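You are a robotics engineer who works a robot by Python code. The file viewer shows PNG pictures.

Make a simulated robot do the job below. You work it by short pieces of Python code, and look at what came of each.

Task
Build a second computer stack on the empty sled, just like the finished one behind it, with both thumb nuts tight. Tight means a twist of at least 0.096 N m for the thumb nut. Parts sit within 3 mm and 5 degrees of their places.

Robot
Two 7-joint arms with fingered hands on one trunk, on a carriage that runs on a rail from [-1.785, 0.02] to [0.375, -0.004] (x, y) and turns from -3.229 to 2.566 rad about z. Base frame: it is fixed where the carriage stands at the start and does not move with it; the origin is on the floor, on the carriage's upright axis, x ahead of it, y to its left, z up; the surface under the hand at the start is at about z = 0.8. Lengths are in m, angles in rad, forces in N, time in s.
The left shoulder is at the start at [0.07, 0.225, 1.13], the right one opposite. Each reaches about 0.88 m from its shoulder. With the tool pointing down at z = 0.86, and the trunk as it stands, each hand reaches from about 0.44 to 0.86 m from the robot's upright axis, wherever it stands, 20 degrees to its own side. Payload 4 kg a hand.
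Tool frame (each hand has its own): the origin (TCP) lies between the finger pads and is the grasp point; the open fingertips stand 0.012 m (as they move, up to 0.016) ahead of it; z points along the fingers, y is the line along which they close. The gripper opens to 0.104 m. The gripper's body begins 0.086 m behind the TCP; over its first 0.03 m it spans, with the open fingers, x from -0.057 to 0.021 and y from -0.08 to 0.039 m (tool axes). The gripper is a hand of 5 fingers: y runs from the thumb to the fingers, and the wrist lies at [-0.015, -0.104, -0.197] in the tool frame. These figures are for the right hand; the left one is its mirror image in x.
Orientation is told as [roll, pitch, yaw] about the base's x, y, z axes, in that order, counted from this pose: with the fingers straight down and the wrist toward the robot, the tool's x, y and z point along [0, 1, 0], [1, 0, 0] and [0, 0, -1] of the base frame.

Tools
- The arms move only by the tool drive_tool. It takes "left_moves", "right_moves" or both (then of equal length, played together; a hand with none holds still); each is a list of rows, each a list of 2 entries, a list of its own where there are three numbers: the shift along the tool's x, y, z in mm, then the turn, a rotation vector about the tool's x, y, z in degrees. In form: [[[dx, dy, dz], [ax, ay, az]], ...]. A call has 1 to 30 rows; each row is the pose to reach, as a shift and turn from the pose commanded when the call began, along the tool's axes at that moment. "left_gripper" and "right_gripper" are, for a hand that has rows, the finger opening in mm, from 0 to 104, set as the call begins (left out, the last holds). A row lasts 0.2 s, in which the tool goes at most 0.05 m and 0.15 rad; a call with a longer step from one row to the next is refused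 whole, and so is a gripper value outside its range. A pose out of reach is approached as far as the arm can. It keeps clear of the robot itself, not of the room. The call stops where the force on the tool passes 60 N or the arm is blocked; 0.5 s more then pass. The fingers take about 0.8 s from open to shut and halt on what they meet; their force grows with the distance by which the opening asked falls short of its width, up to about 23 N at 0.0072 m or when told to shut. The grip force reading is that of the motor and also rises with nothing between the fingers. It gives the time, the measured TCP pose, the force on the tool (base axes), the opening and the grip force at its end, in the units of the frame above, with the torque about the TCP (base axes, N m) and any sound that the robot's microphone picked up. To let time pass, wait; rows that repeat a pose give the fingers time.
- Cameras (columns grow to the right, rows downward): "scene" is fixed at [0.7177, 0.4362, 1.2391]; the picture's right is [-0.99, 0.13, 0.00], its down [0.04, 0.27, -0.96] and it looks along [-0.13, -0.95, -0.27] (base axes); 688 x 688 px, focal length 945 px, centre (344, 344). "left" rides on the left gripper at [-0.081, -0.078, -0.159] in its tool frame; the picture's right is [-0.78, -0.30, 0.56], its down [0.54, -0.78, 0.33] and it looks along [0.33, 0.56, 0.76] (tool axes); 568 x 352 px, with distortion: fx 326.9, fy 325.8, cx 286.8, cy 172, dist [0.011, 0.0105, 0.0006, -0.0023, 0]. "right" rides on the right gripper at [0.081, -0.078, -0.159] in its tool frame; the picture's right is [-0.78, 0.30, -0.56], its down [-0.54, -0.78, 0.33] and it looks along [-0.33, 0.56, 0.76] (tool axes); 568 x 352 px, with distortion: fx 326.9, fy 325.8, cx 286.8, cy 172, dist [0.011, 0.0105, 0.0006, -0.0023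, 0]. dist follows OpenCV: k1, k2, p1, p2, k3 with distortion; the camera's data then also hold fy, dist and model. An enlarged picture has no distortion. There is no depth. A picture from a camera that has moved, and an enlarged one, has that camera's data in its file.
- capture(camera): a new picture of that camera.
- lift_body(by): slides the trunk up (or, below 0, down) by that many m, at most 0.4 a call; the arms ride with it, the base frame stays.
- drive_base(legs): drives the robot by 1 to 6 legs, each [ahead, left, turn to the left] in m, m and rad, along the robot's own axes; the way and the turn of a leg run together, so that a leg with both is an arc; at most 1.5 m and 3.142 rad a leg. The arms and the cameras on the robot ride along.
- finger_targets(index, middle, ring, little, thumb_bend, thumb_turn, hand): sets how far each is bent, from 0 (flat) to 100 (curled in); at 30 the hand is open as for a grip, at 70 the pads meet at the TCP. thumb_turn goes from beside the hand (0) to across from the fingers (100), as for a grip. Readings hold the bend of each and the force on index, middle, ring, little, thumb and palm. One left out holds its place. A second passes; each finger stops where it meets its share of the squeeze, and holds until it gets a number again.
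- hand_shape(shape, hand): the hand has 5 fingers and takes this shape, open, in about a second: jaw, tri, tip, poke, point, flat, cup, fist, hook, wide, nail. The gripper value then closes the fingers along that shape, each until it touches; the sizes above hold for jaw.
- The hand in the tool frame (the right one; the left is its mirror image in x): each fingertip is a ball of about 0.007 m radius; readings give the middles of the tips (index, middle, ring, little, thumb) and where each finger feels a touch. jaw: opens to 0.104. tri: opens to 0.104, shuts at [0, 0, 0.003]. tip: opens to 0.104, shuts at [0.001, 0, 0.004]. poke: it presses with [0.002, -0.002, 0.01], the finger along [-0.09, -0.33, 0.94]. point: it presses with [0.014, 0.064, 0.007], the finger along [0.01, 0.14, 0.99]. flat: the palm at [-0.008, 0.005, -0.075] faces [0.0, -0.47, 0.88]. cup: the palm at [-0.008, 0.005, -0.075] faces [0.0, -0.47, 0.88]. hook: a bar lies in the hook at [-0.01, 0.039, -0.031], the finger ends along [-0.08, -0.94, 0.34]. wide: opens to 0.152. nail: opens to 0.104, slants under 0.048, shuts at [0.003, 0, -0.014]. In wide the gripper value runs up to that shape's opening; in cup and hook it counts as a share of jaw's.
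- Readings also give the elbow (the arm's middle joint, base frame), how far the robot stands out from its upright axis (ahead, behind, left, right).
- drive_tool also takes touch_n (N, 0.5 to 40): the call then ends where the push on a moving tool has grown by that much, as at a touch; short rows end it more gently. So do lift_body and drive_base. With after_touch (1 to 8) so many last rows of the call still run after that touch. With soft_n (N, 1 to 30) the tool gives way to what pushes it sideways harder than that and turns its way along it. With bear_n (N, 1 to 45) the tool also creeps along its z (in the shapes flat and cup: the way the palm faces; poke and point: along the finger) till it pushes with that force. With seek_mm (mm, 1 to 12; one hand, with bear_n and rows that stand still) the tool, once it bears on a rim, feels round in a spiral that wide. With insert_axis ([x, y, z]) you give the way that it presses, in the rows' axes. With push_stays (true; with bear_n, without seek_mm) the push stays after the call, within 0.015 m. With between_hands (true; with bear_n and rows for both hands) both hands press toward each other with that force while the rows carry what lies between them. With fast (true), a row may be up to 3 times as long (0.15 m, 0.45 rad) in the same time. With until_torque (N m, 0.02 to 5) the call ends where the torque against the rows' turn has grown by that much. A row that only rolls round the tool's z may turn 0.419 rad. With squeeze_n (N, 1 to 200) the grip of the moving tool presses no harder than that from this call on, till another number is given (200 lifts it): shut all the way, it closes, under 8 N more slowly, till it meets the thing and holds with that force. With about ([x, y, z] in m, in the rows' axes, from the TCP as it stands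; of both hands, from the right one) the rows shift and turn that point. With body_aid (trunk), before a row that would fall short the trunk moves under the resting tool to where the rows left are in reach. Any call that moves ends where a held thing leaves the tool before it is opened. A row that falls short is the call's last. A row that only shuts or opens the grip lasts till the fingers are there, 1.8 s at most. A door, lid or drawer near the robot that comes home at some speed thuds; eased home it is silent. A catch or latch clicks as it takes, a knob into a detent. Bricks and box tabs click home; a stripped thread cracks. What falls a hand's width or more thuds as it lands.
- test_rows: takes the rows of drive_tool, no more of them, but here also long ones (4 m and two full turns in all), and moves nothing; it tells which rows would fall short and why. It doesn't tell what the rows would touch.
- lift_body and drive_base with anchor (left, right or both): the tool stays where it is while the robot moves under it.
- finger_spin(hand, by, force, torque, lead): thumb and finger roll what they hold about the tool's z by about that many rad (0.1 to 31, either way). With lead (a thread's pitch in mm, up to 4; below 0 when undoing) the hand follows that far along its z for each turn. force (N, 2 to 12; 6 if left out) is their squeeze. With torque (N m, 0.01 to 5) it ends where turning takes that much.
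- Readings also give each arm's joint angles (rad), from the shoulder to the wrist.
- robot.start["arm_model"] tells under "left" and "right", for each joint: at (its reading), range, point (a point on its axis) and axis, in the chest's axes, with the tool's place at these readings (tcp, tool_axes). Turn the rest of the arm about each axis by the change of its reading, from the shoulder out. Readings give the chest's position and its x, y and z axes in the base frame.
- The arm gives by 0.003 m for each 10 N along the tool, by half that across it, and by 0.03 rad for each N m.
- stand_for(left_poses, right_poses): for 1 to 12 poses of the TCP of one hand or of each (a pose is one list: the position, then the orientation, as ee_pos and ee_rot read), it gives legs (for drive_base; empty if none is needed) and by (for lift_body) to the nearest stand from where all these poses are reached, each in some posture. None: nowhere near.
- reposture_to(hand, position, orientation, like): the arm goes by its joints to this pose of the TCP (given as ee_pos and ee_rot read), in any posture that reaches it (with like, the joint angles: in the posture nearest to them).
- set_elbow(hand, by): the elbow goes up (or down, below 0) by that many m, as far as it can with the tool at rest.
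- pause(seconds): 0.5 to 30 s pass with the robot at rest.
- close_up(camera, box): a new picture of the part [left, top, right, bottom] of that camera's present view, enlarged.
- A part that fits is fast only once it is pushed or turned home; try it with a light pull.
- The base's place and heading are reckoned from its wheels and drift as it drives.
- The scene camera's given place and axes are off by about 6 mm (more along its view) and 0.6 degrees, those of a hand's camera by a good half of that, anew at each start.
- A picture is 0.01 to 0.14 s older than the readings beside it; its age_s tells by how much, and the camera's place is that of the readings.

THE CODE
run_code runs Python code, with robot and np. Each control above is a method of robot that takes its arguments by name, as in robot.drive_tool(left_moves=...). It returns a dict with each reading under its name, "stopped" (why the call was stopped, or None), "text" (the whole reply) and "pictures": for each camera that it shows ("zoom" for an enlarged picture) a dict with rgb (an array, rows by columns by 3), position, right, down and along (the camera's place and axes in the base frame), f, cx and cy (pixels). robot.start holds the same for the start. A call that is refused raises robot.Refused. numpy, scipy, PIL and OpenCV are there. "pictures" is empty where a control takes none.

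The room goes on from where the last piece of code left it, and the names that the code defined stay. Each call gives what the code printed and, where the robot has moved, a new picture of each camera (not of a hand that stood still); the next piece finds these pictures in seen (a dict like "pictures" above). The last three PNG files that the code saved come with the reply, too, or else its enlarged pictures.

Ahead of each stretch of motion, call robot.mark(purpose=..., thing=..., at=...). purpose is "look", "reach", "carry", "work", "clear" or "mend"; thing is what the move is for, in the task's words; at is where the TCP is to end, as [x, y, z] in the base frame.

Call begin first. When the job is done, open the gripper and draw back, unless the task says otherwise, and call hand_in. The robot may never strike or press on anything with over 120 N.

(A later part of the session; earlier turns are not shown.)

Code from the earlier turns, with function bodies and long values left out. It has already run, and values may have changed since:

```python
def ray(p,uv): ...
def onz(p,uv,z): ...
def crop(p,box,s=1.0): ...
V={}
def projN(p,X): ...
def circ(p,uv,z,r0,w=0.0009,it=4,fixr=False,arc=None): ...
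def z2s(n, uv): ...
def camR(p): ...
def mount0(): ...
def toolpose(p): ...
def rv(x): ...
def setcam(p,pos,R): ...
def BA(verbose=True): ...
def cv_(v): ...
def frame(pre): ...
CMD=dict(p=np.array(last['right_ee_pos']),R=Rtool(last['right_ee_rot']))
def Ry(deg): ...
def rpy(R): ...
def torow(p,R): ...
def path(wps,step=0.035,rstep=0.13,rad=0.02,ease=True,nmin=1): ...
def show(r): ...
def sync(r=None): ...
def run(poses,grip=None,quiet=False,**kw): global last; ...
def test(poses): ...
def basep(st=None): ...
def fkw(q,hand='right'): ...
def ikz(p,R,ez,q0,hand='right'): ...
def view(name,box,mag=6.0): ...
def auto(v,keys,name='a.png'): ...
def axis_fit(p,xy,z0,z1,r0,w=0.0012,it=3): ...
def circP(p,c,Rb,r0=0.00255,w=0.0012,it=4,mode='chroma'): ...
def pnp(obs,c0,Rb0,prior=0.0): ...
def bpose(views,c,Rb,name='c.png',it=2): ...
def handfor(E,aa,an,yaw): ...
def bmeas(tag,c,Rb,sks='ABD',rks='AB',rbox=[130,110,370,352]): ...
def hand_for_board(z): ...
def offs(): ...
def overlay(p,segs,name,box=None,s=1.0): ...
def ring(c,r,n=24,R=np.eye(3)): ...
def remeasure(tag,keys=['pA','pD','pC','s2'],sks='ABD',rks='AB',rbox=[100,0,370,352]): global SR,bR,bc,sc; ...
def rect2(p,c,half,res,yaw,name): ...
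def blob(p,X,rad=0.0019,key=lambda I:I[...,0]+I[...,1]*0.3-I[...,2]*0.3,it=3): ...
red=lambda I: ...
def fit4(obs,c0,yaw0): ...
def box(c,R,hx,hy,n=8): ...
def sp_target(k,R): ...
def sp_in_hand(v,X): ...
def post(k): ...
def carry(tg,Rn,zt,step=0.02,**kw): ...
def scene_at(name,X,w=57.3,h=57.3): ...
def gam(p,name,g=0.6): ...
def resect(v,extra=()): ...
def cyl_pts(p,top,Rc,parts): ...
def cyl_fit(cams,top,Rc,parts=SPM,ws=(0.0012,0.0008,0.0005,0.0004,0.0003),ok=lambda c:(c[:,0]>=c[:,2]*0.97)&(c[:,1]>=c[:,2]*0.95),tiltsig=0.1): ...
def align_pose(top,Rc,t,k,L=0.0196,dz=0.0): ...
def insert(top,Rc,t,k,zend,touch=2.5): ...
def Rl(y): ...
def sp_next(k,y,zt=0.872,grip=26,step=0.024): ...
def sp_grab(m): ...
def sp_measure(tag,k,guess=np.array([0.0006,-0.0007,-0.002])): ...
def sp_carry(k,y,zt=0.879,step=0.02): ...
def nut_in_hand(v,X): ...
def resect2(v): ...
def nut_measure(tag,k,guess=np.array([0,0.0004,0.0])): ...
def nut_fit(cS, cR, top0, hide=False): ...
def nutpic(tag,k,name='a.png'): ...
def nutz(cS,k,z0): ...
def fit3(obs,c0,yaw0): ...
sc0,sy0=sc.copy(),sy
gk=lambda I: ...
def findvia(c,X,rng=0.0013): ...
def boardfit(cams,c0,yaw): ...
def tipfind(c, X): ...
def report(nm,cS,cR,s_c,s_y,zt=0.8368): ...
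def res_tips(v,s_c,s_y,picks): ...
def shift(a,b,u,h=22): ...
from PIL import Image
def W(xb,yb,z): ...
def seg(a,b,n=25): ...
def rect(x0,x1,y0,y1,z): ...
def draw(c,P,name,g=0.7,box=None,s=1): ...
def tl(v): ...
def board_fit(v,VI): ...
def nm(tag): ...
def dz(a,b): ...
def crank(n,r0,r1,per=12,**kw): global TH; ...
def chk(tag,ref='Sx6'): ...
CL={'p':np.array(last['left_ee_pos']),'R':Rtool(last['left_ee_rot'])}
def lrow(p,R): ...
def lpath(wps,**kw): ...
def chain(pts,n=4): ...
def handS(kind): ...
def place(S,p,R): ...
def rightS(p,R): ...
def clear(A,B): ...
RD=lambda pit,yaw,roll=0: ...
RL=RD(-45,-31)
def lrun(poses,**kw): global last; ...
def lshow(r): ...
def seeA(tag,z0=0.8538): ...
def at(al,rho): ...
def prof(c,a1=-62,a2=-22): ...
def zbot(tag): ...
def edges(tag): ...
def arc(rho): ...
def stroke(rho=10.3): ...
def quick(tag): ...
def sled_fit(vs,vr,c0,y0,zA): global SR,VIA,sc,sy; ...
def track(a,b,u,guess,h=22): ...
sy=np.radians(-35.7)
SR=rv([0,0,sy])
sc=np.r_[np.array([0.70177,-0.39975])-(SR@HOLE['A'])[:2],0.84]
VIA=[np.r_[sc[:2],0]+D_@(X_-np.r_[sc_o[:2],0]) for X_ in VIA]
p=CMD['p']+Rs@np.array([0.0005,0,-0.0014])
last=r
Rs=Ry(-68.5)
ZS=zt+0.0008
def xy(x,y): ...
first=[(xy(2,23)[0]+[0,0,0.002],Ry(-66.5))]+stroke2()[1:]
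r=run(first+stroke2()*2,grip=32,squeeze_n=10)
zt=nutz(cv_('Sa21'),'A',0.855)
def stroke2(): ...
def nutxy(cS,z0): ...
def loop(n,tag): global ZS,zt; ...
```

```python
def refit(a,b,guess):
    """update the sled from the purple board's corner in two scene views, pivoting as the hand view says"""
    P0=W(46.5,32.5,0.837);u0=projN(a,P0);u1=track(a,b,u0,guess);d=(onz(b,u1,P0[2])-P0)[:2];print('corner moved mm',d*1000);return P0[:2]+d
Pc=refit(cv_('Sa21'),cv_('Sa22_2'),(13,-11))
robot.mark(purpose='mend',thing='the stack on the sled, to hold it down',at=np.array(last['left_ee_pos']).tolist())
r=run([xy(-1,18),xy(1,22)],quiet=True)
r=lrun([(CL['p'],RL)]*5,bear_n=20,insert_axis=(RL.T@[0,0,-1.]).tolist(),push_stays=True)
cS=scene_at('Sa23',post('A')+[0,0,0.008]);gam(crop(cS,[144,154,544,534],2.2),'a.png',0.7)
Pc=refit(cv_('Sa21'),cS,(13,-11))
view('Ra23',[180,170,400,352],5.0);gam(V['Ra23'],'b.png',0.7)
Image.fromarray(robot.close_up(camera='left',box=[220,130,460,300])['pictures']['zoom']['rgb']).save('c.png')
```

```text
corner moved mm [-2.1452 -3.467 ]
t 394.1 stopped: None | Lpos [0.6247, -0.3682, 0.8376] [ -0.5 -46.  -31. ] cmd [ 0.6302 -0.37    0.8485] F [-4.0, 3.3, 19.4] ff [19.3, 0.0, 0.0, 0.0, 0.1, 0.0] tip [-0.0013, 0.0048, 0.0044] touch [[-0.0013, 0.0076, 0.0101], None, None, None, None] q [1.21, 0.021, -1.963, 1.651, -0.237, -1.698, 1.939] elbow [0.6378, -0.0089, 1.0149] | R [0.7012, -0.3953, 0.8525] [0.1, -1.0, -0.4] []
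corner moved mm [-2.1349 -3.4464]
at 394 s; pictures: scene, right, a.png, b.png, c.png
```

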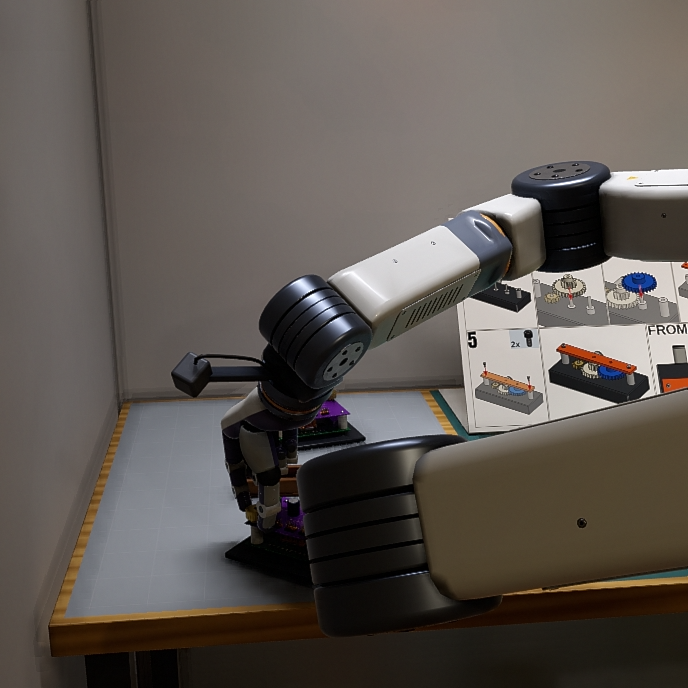

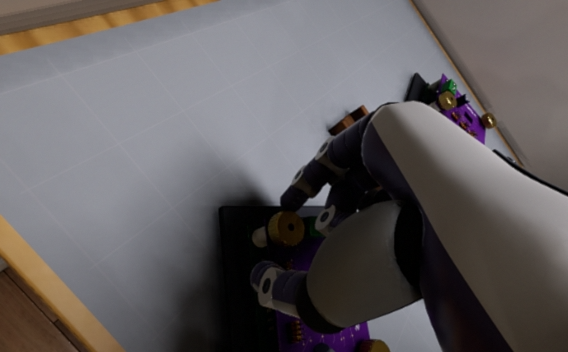

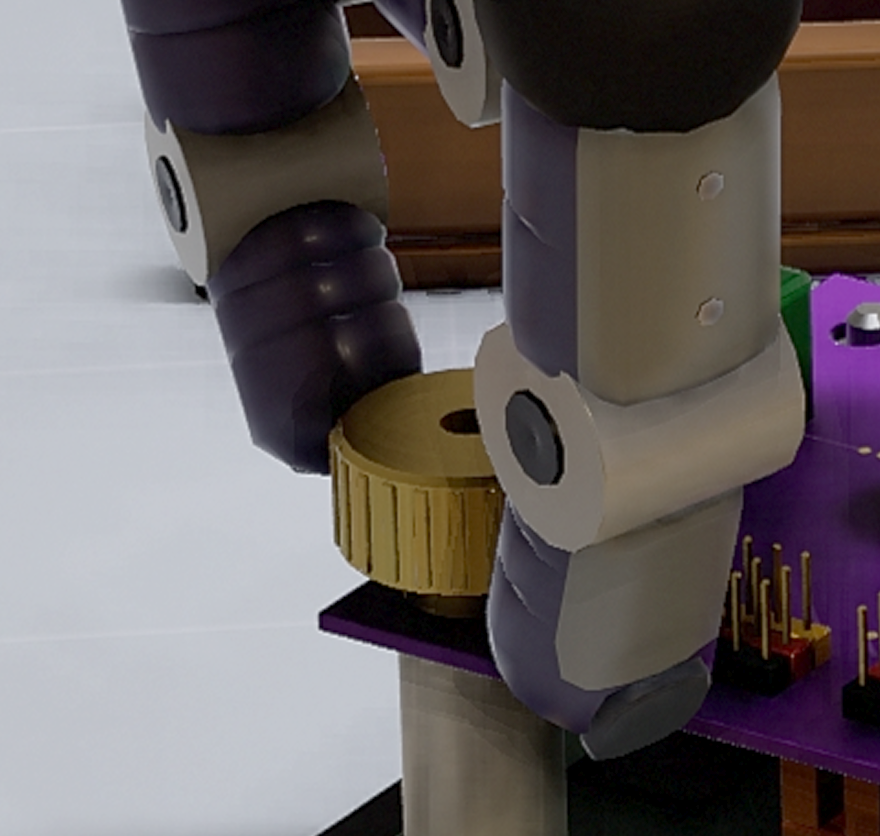

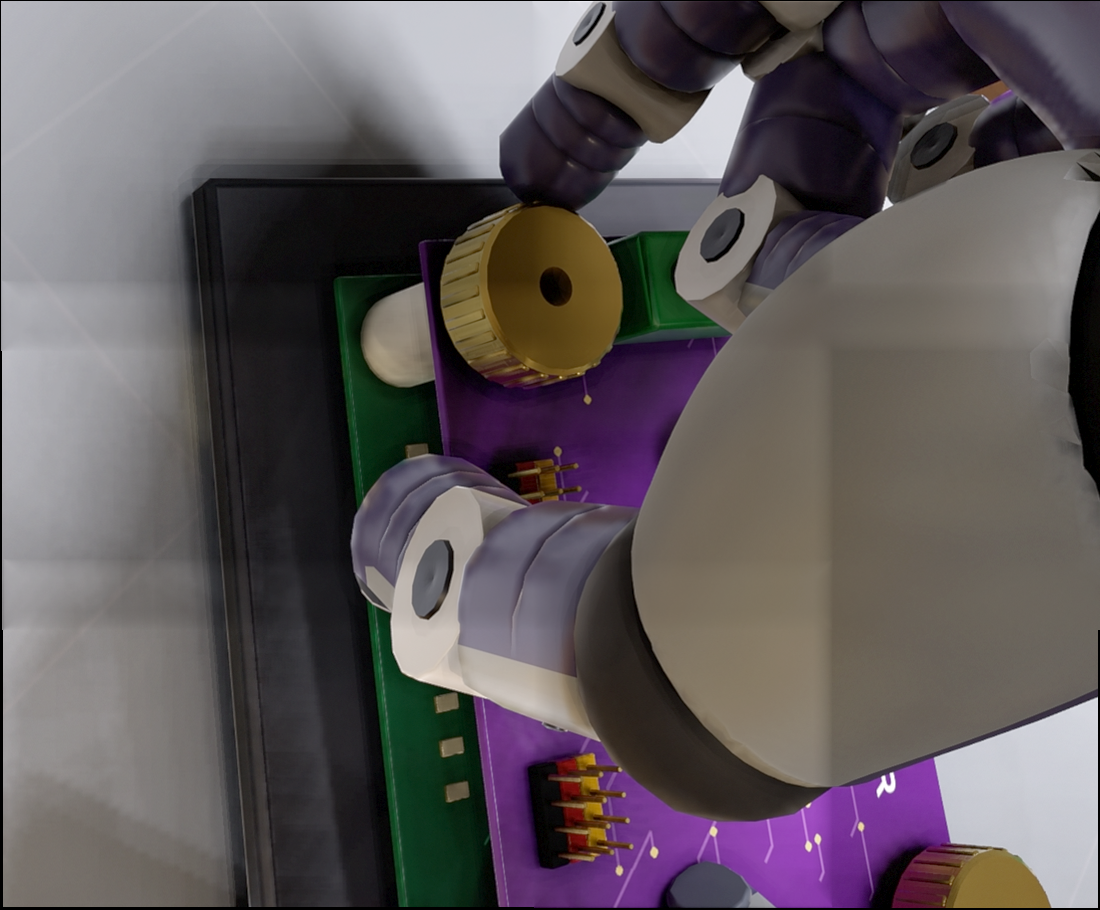

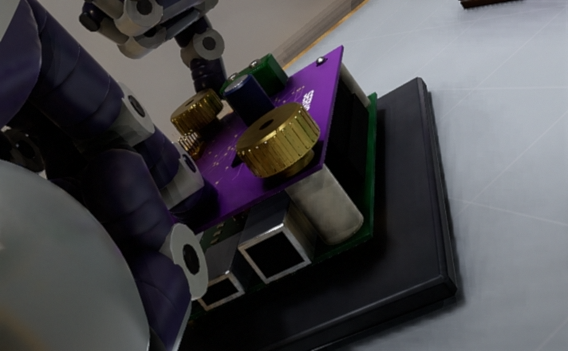

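```python
def edge_yaw(v,ua,ub):
    c=cv_(v);e=[onz(c,np.array(u,float),0.837) for u in (ua,ub)];d2=e[0]-e[1];return np.degrees(np.arctan2(d2[1],d2[0]))
y23=edge_yaw('Ra23',(419,242),(498,905));y21=edge_yaw('Ra21',(399,198),(511,905));print(y21,y23)
def move_sled(dcorner,dyaw):
    global sc,sy,SR,VIA
    P0=W(46.5,32.5,0);sc_o=sc.copy();D_=rv([0,0,dyaw])
    f=lambda X_:P0+np.r_[dcorner,0]+D_@(np.array(X_)-P0)
    sc=f(sc);sy+=dyaw;SR=rv([0,0,sy]);VIA=[f(X_) for X_ in VIA]
    print('sled',sc,np.degrees(sy),'from start',(sc-sc0)[:2]*1000,np.degrees(sy-sy0),'A',post('A'))
move_sled(np.array([-0.002135,-0.003446]),np.radians(y23-y21))
print(nutxy(cv_('Sa22_2'),0.8509))
top,t,R=seeA('24',0.8509);print('cmd',CMD['p'])
```

```text
-35.3325417055459 -38.08852039818118
sled [ 0.6521 -0.3982  0.84  ] -38.45597869263529 from start [-10.5342  -1.9555] -18.3537951275842 A [ 0.6996 -0.4028  0.8449]
(np.float64(0.8510563989426818), np.float64(-0.11869625063543054))
resect 5 [-0.2138 -0.2383  0.1883 -0.3981 -0.4375 -6.1578] rms 0.061671860031447534
nut top [ 0.6994 -0.4028  0.8511] -post mm [-0.1776 -0.0666] tilt [0.3799 0.4419] tool [ 0.7006 -0.3953  0.853 ] in tool [-0.0038  0.0066  0.0019]
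cmd [ 0.7022 -0.3982  0.8518]
at 394 s; pictures: a.png, b.png, c.png
```

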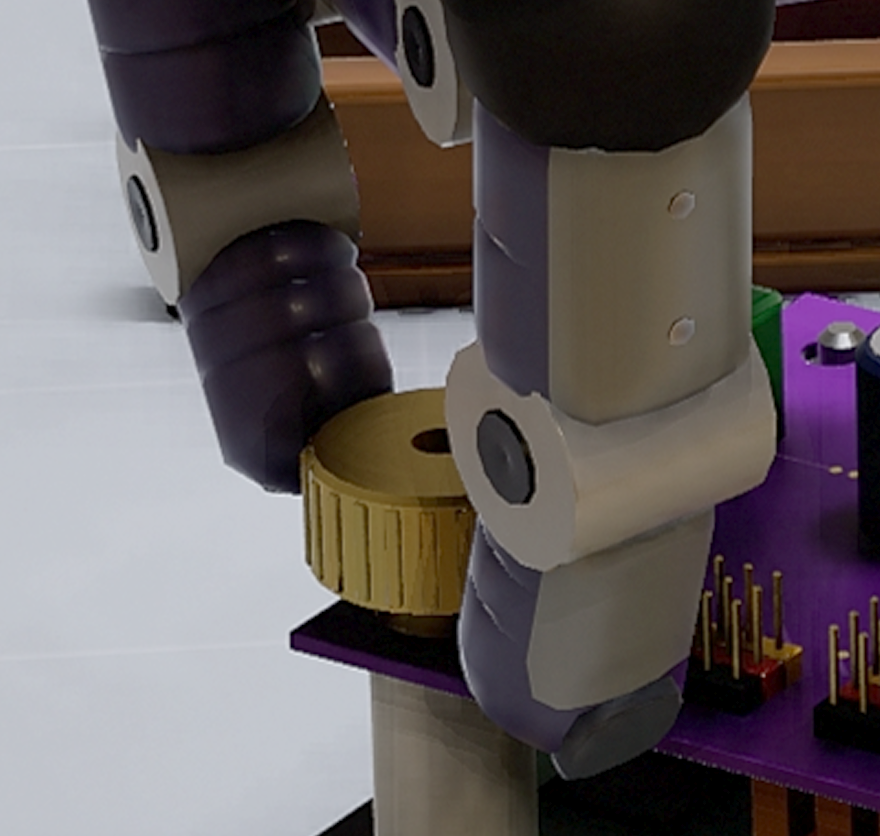

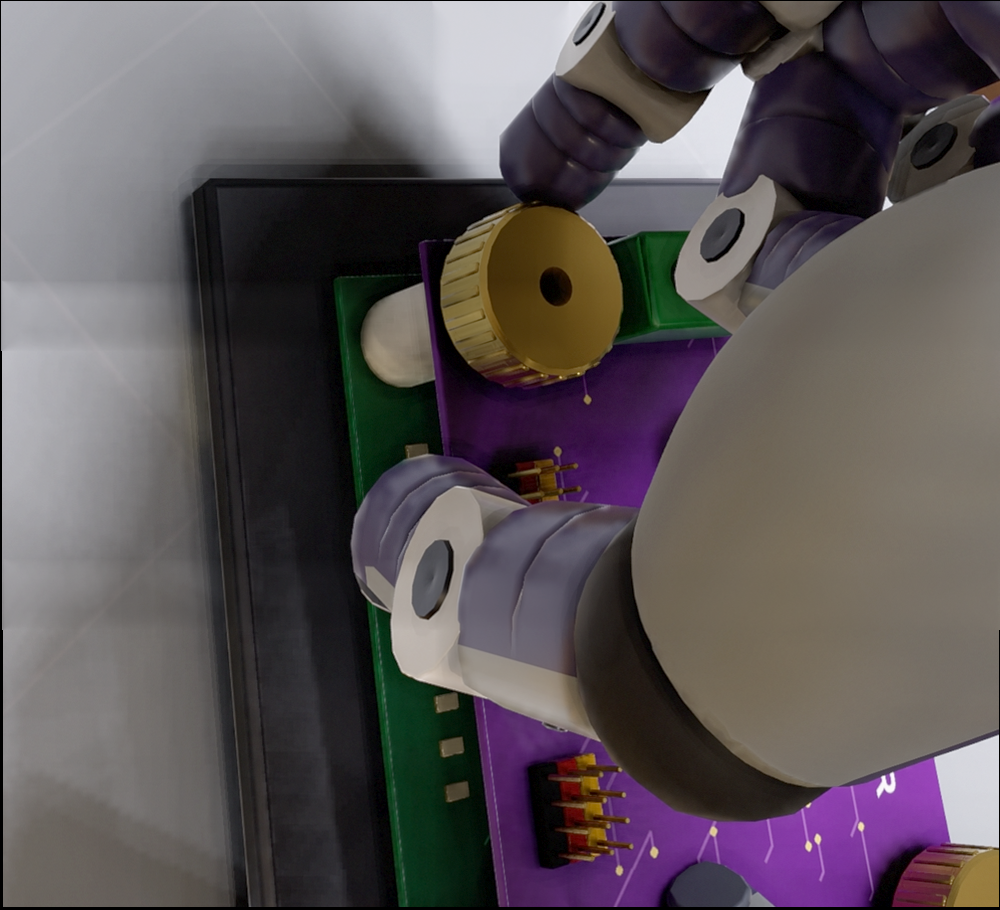

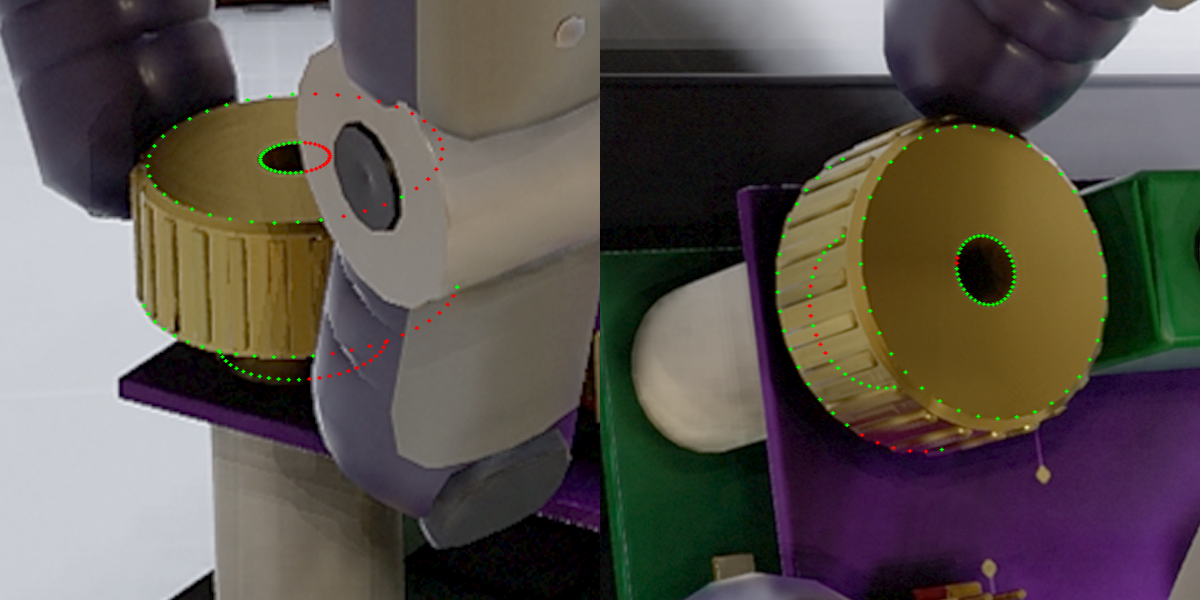

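```python
sc[0]-=0.0001
CMD['p']=np.array([0.7006,-0.3953,0.853]);Rs=Ry(-70.5);zt=0.85106
def stroke2(): return [xy(*q) for q in ((-0.5,18.5),(7,19.5),(12.8,13.5),(10.3,8.6),(7.9,8.2),(5.5,9.1),(3.0,9.7),(0.5,10.0),(-1.8,10.1))]
def loop(n,tag,first=None):
    global zt,ZS
    for it in range(n):
        ZS=max(zt+0.0004,0.8510)
        ps=stroke2()*3
        if it==0 and first: ps=ps[first:]
        r=run(ps,quiet=True)
        cS=scene_at('Sa%s_%d'%(tag,it),post('A')+[0,0,0.008]);gam(crop(cS,[144,154,544,534],2.2),'a.png',0.7)
        z1,dx=nutxy(cS,zt-0.0003);P0=W(46.5,32.5,0.837);dc=shift(cv_('Sa24'),cS,projN(cv_('Sa24'),P0))
        print(r['time_s'],r['stopped'],'z',round(z1,5),'dx',round(dx,2),'corner',dc,r['right_ee_pos'],np.round(Rs.T@np.array(r['right_contact_force']),1),r.get('right_touch',[0])[0],'L',r['left_contact_force'],[l for l in r['text'].split('\n') if 'heard' in l])
        still=dc is not None and np.hypot(*dc)<0.3
        ok=r['stopped'] is None and 0.00015<zt-z1<0.0007 and still and r['left_contact_force'][2]>15
        if still: zt=z1
        if not ok or zt<0.85030: break
robot.mark(purpose='work',thing='second thumb nut',at=np.r_[xy(-1.8,10.1)[0][:2],0.851].tolist())
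loop(3,'25',first=1)
```

```text
399.9 None z 0.85086 dx -0.03 corner [-0.009999999776482582, 0.019999999552965164] [0.6943, -0.3942, 0.8506] [ 1.4  3.9 -1. ] [-0.0003, 0.0207, 0.0043] L [-1.6, 1.7, 20.0] []
406.2 None z 0.8507 dx -0.05 corner [-0.029999999329447746, 0.03999999910593033] [0.694, -0.3927, 0.8501] [0.9 3.6 0.1] [0.0009, 0.0208, 0.0042] L [-1.6, 1.0, 20.4] []
412.2 None z 0.85067 dx -0.03 corner [-0.029999999329447746, 0.029999999329447746] [0.6925, -0.3932, 0.8499] [1.6 3.8 0.2] [-0.0001, 0.0211, 0.0034] L [-0.3, 1.9, 20.5] []
at 412 s; pictures: scene, right, a.png
```

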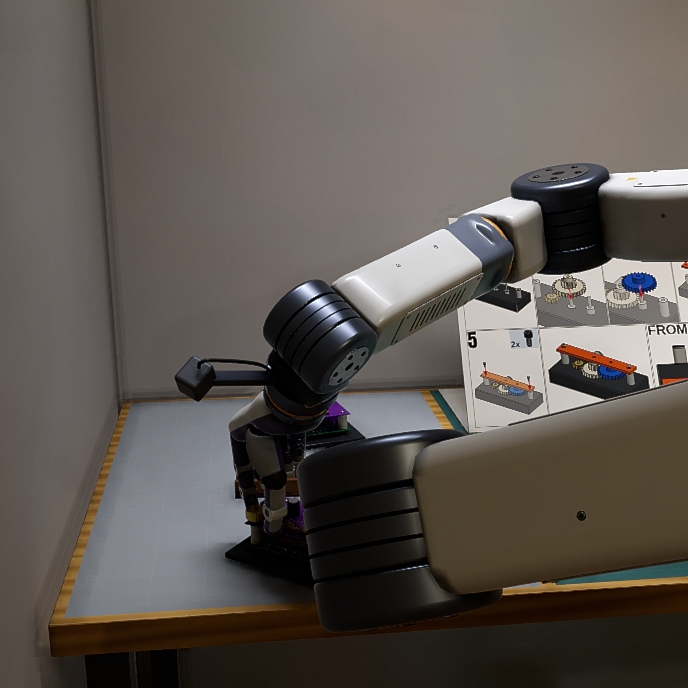

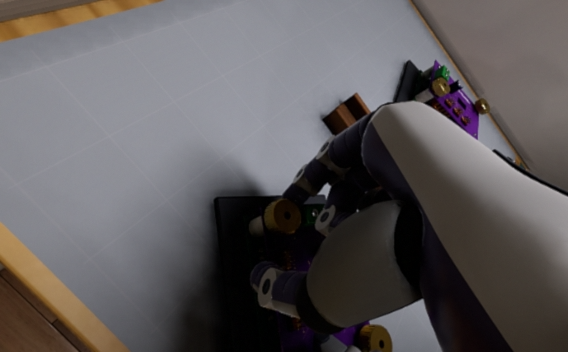

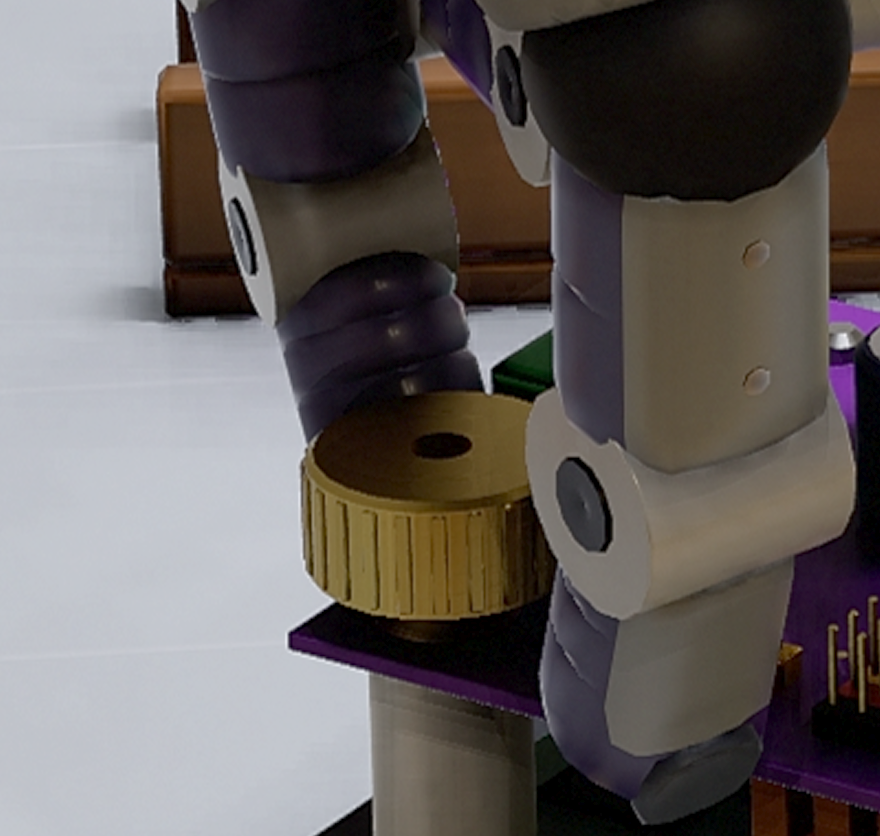

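```python
top,t,R=seeA('26',0.8507);print('cmd',CMD['p'],'true-cmd in tool',Rs.T@(t-CMD['p'])*1000,last['right_fingertips'][0],last['chest position'])
Image.fromarray(robot.close_up(camera='left',box=[270,175,370,237])['pictures']['zoom']['rgb']).resize((1136,704),Image.LANCZOS).point(lambda v:255*(v/255)**0.55).save('c.png')
gam(crop(cv_('Sa26'),[264,344,424,484],5),'a.png',0.45)
```

```text
resect 3 [ 1.2476 -0.4184 -0.0129 -0.1155 -0.1245 -0.2026] rms 0.052458440375087394
nut top [ 0.6994 -0.4026  0.8507] -post mm [-0.0637  0.1231] tilt [-0.4822  0.4102] tool [ 0.6938 -0.3937  0.85  ] in tool [ 0.0023  0.0103 -0.0008]
cmd [ 0.6934 -0.3909  0.8511] true-cmd in tool [-0.5039  2.7852  1.1463] [-0.0011, 0.0252, 0.0043] [0.194, -0.0006, 1.1463]
at 412 s; pictures: b.png, c.png, a.png
```

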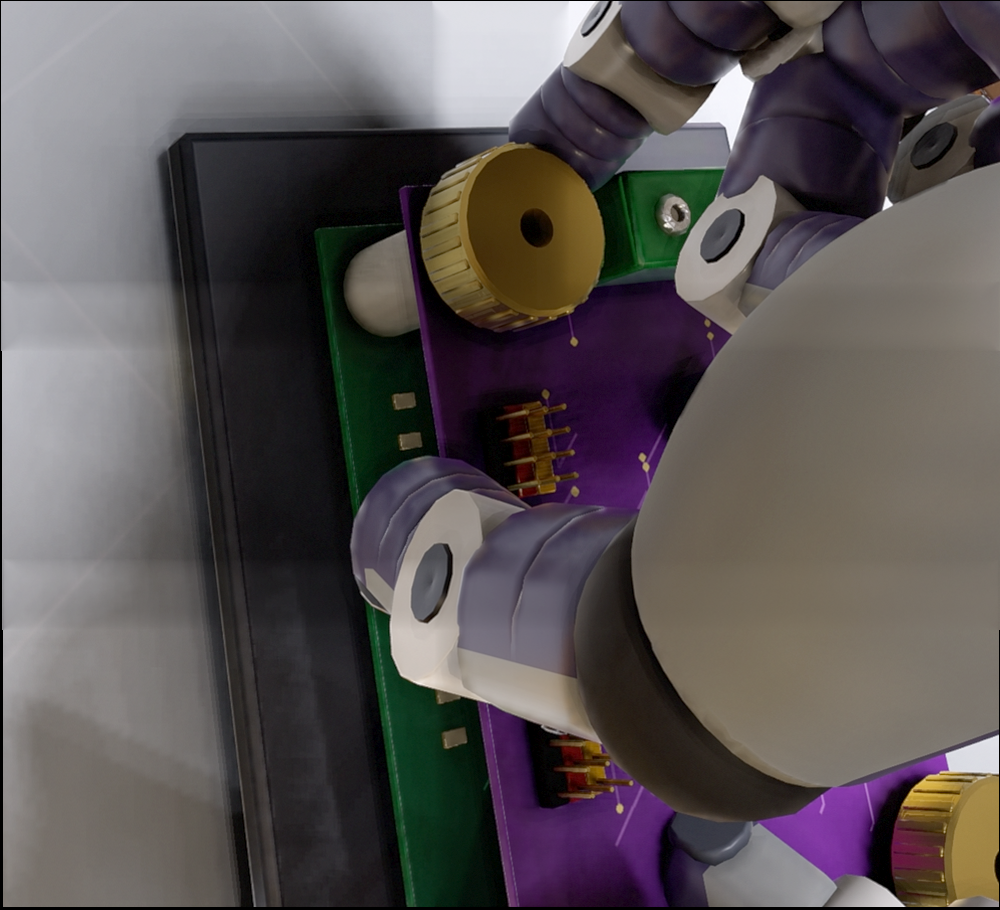

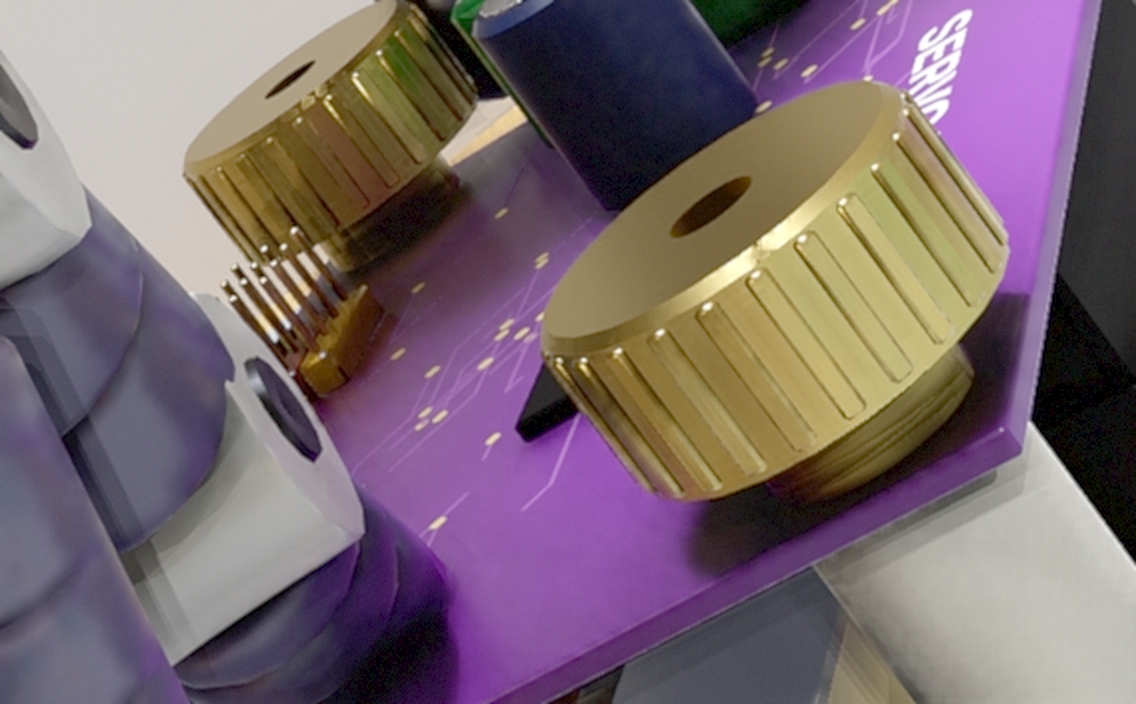

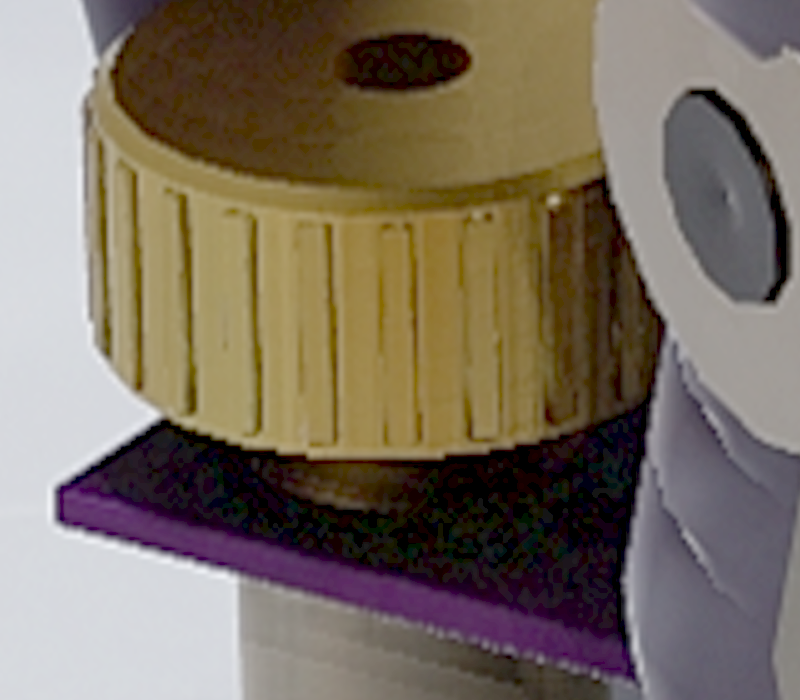

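```python
CMD['p']=CMD['p']+Rs@np.array([-0.0006,0.0021,0.0009])
robot.mark(purpose='work',thing='second thumb nut',at=np.r_[xy(-1.8,10.1)[0][:2],0.851].tolist())
loop(2,'27')
```

```text
418.1 None z 0.85085 dx -0.15 corner [0.12999999523162842, -0.15000000596046448] [0.7004, -0.3872, 0.8524] [12.8  4.3 -0.5] [-0.0017, 0.0223, 0.0037] L [-2.8, 1.8, 19.8] []
at 418 s; pictures: scene, right, a.png
```

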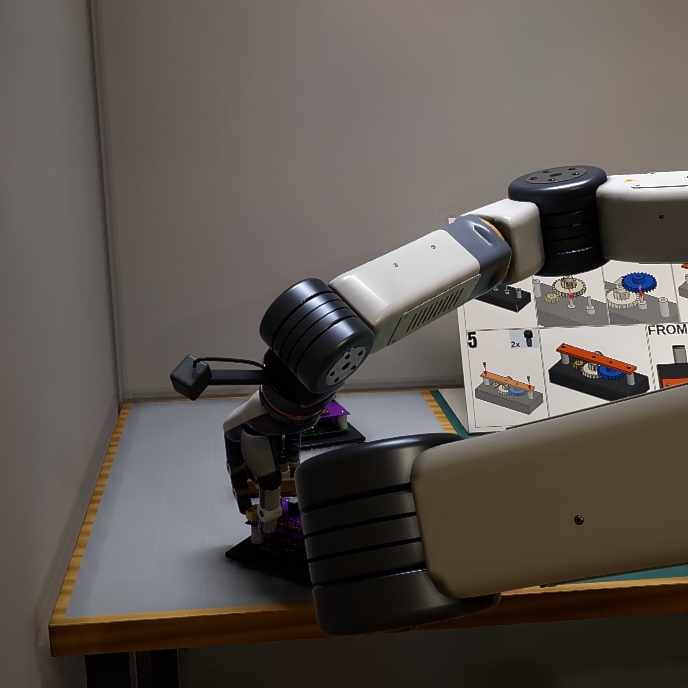

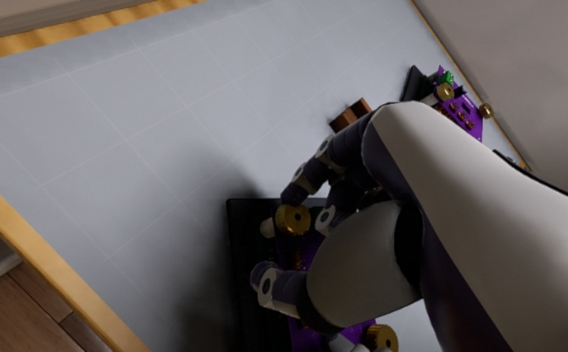

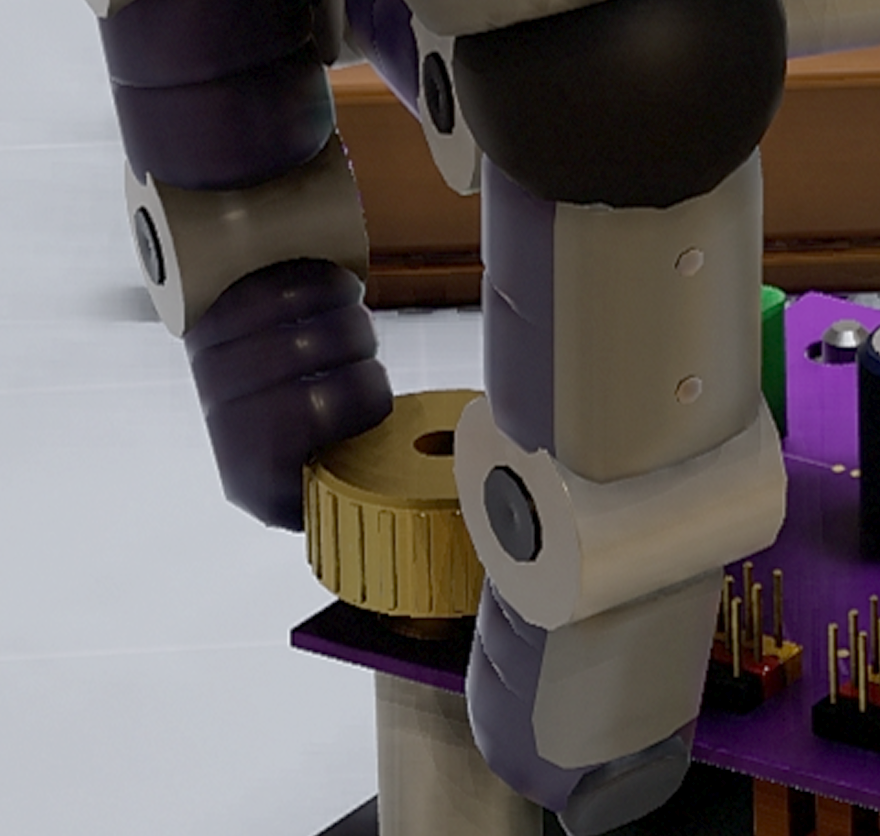

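```python
show(last)
zs=[robot.close_up(camera='left',box=[270,175,364.6,233.7])['pictures']['zoom'] for _ in range(1)]
z=dict(zs[0]);print(z['rgb'].shape,z['f'],z['position'])
gam(crop(z,[60,0,300,200],4.5),'c.png',0.5)
view('Ra28',[180,170,400,352],6.0);gam(crop(V['Ra28'],[400,120,900,620],2),'b.png',0.5)
cS=scene_at('Sa28',post('A')+[0,0,-0.005]);gam(crop(cS,[224,224,464,444],4),'a.png',0.45)
```

```text
t 418.1 stopped: None | pos [0.7004, -0.3872, 0.8524] rot deg [  0.34  -0.29 -69.96] | cmd [ 0.6934 -0.3909  0.8511] [  0.    0.  -70.5]
  F [13.5, 0.2, 0.5] T [-0.02, -0.04, 0.28] gap 0.035 grip 0.2 ff [15.0, 0.0, 0.1, 0.0, 0.0, 0.0] bend [56.0, 93.0, 95.0, 96.0, 57.0, 100.0]
  tips [[0.0015, 0.0253, 0.0035], [-0.0084, -0.0026, -0.0474], [-0.0247, -0.0074, -0.0551], [-0.0363, -0.0079, -0.0618], [-0.0005, -0.0237, 0.0032]] 
  q [1.48, 0.311, -1.73, 1.468, 0.887, -1.587, 1.929] elbow [0.383, -0.4696, 1.1108] chest [0.1961, 0.0001, 1.1448]
  >> ['right_touch: [[-0.0017, 0.0223, 0.0037], -, -, -, -]', "right joints allow a turn about the tool's z of: [1.571, -3.142]"]
(351, 568, 3) 1946.8 [ 0.441  -0.3511  0.8926]
at 418 s; pictures: c.png, b.png, a.png
```

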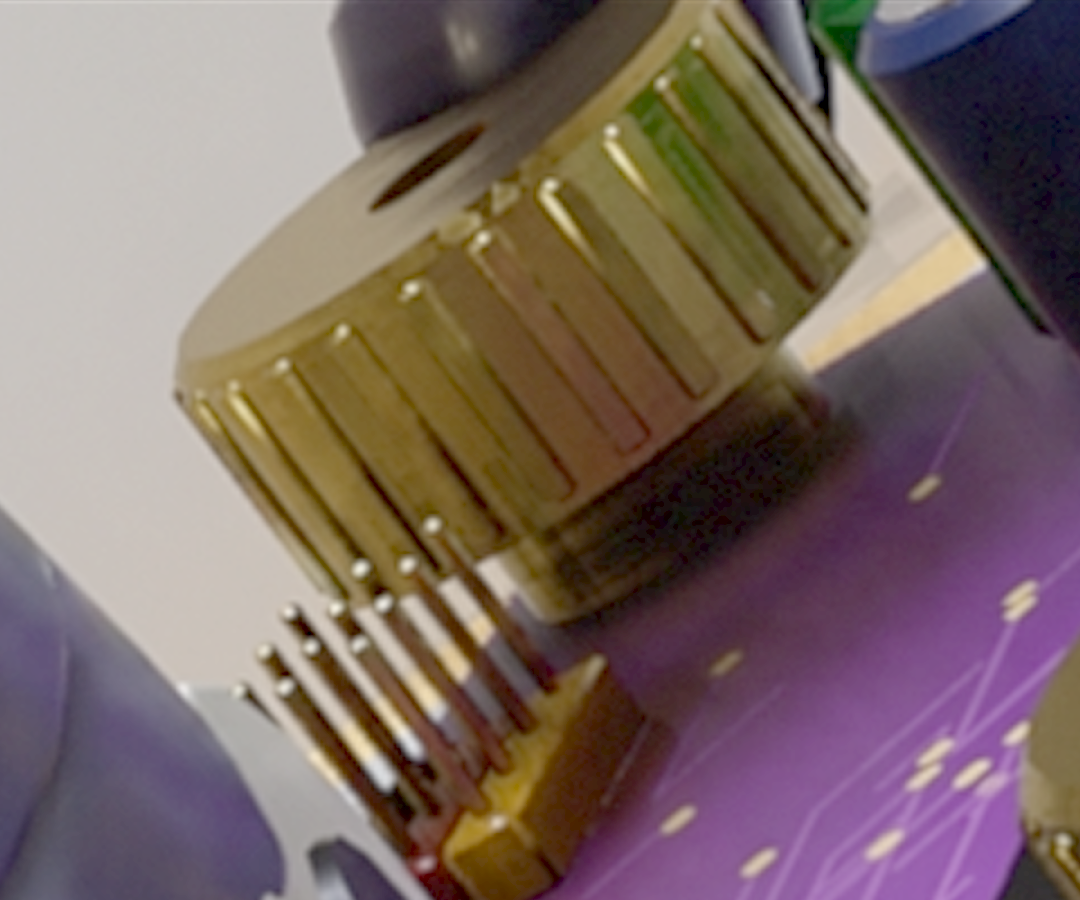

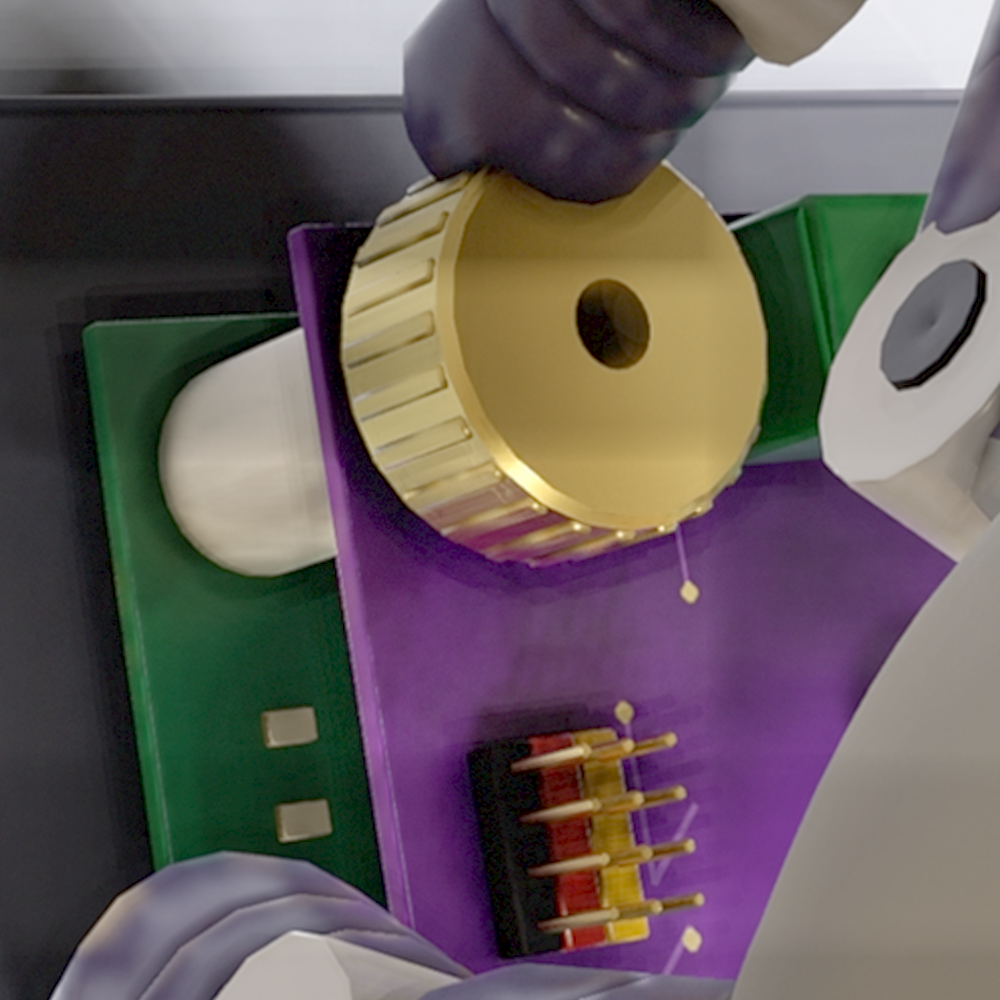

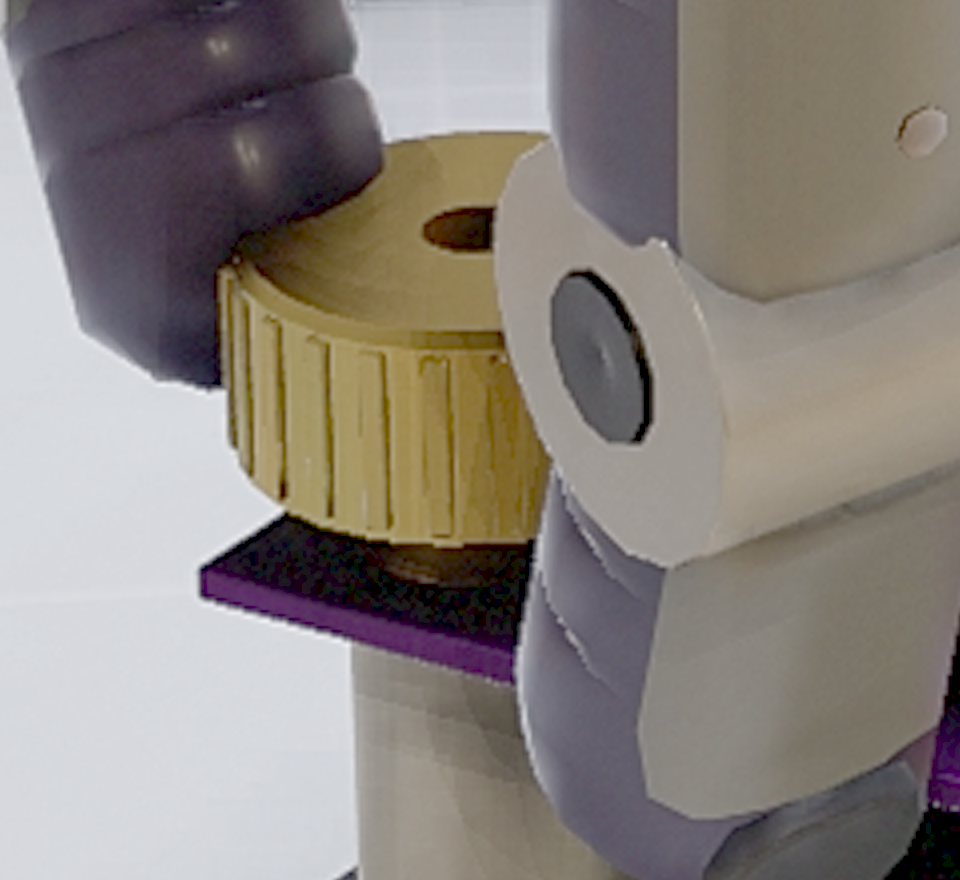

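```python
EO=0.002;ZP=0.8508
def pin(phi,z=None):
    R_=Ry(np.degrees(sy)+phi);return (np.r_[post('A')[:2],z or ZP]+R_@[EO,-0.0002,0],R_)
robot.mark(purpose='reach',thing='second thumb nut',at=pin(-25)[0].tolist())
r=run([xy(3,10.5),xy(8,12),xy(8,17),(xy(5,21.5)[0],Ry(-67)),pin(-25)],grip=30);lshow(r)
top,t,R=seeA('29',0.8507);print('true-cmd in tool',R.T@(t-CMD['p'])*1000)
```

```text
t 420.4 stopped: None | pos [0.7029, -0.4022, 0.85] rot deg [  0.11  -0.11 -63.6 ] | cmd [ 0.7012 -0.4017  0.8508] [  0.     0.   -63.46]
  F [0.2, -0.3, 0.4] T [0.01, -0.01, -0.03] gap 0.0298 grip 0.0 ff [0.1, 0.0, 0.0, 0.1, 0.0, 0.0] bend [57.0, 93.0, 95.0, 96.0, 58.0, 100.0]
  tips [[0.0004, 0.0227, 0.0043], [-0.0093, -0.0044, -0.0474], [-0.0255, -0.0064, -0.0562], [-0.0363, -0.0079, -0.0618], [0.0003, -0.0235, 0.0029]] 
  q [1.499, 0.353, -1.756, 1.478, 0.883, -1.489, 1.822] elbow [0.3787, -0.4779, 1.1162] chest [0.1934, -0.0013, 1.1421]
  >> ["right joints allow a turn about the tool's z of: [1.396, -2.793]"]
t 420.4 stopped: None | Lpos [0.6268, -0.3686, 0.8387] [ -0.5 -46.1 -30.7] cmd [ 0.6302 -0.37    0.8485] F [-0.9, 1.2, 19.2] ff [19.3, 0.0, 0.0, 0.0, 0.1, 0.1] tip [-0.0014, 0.0041, 0.0039] touch [[-0.0011, 0.0055, 0.0089], None, None, None, None] q [1.206, 0.021, -1.96, 1.646, -0.241, -1.696, 1.941] elbow [0.6373, -0.0109, 1.0145] | R [0.7029, -0.4022, 0.85] [0.2, -0.3, 0.4] []
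resect 5 [-0.1964  0.4825  0.1506 -0.2023 -0.1962 -1.9959] rms 0.05052443040982806
nut top [ 0.6993 -0.4027  0.8508] -post mm [-0.1407  0.054 ] tilt [-0.446  -0.1089] tool [ 0.7021 -0.4014  0.8505] in tool [-0.0031 -0.0001 -0.0003]
true-cmd in tool [0.979  0.1738 0.283 ]
at 420 s; pictures: scene, right, a.png, b.png, c.png
```

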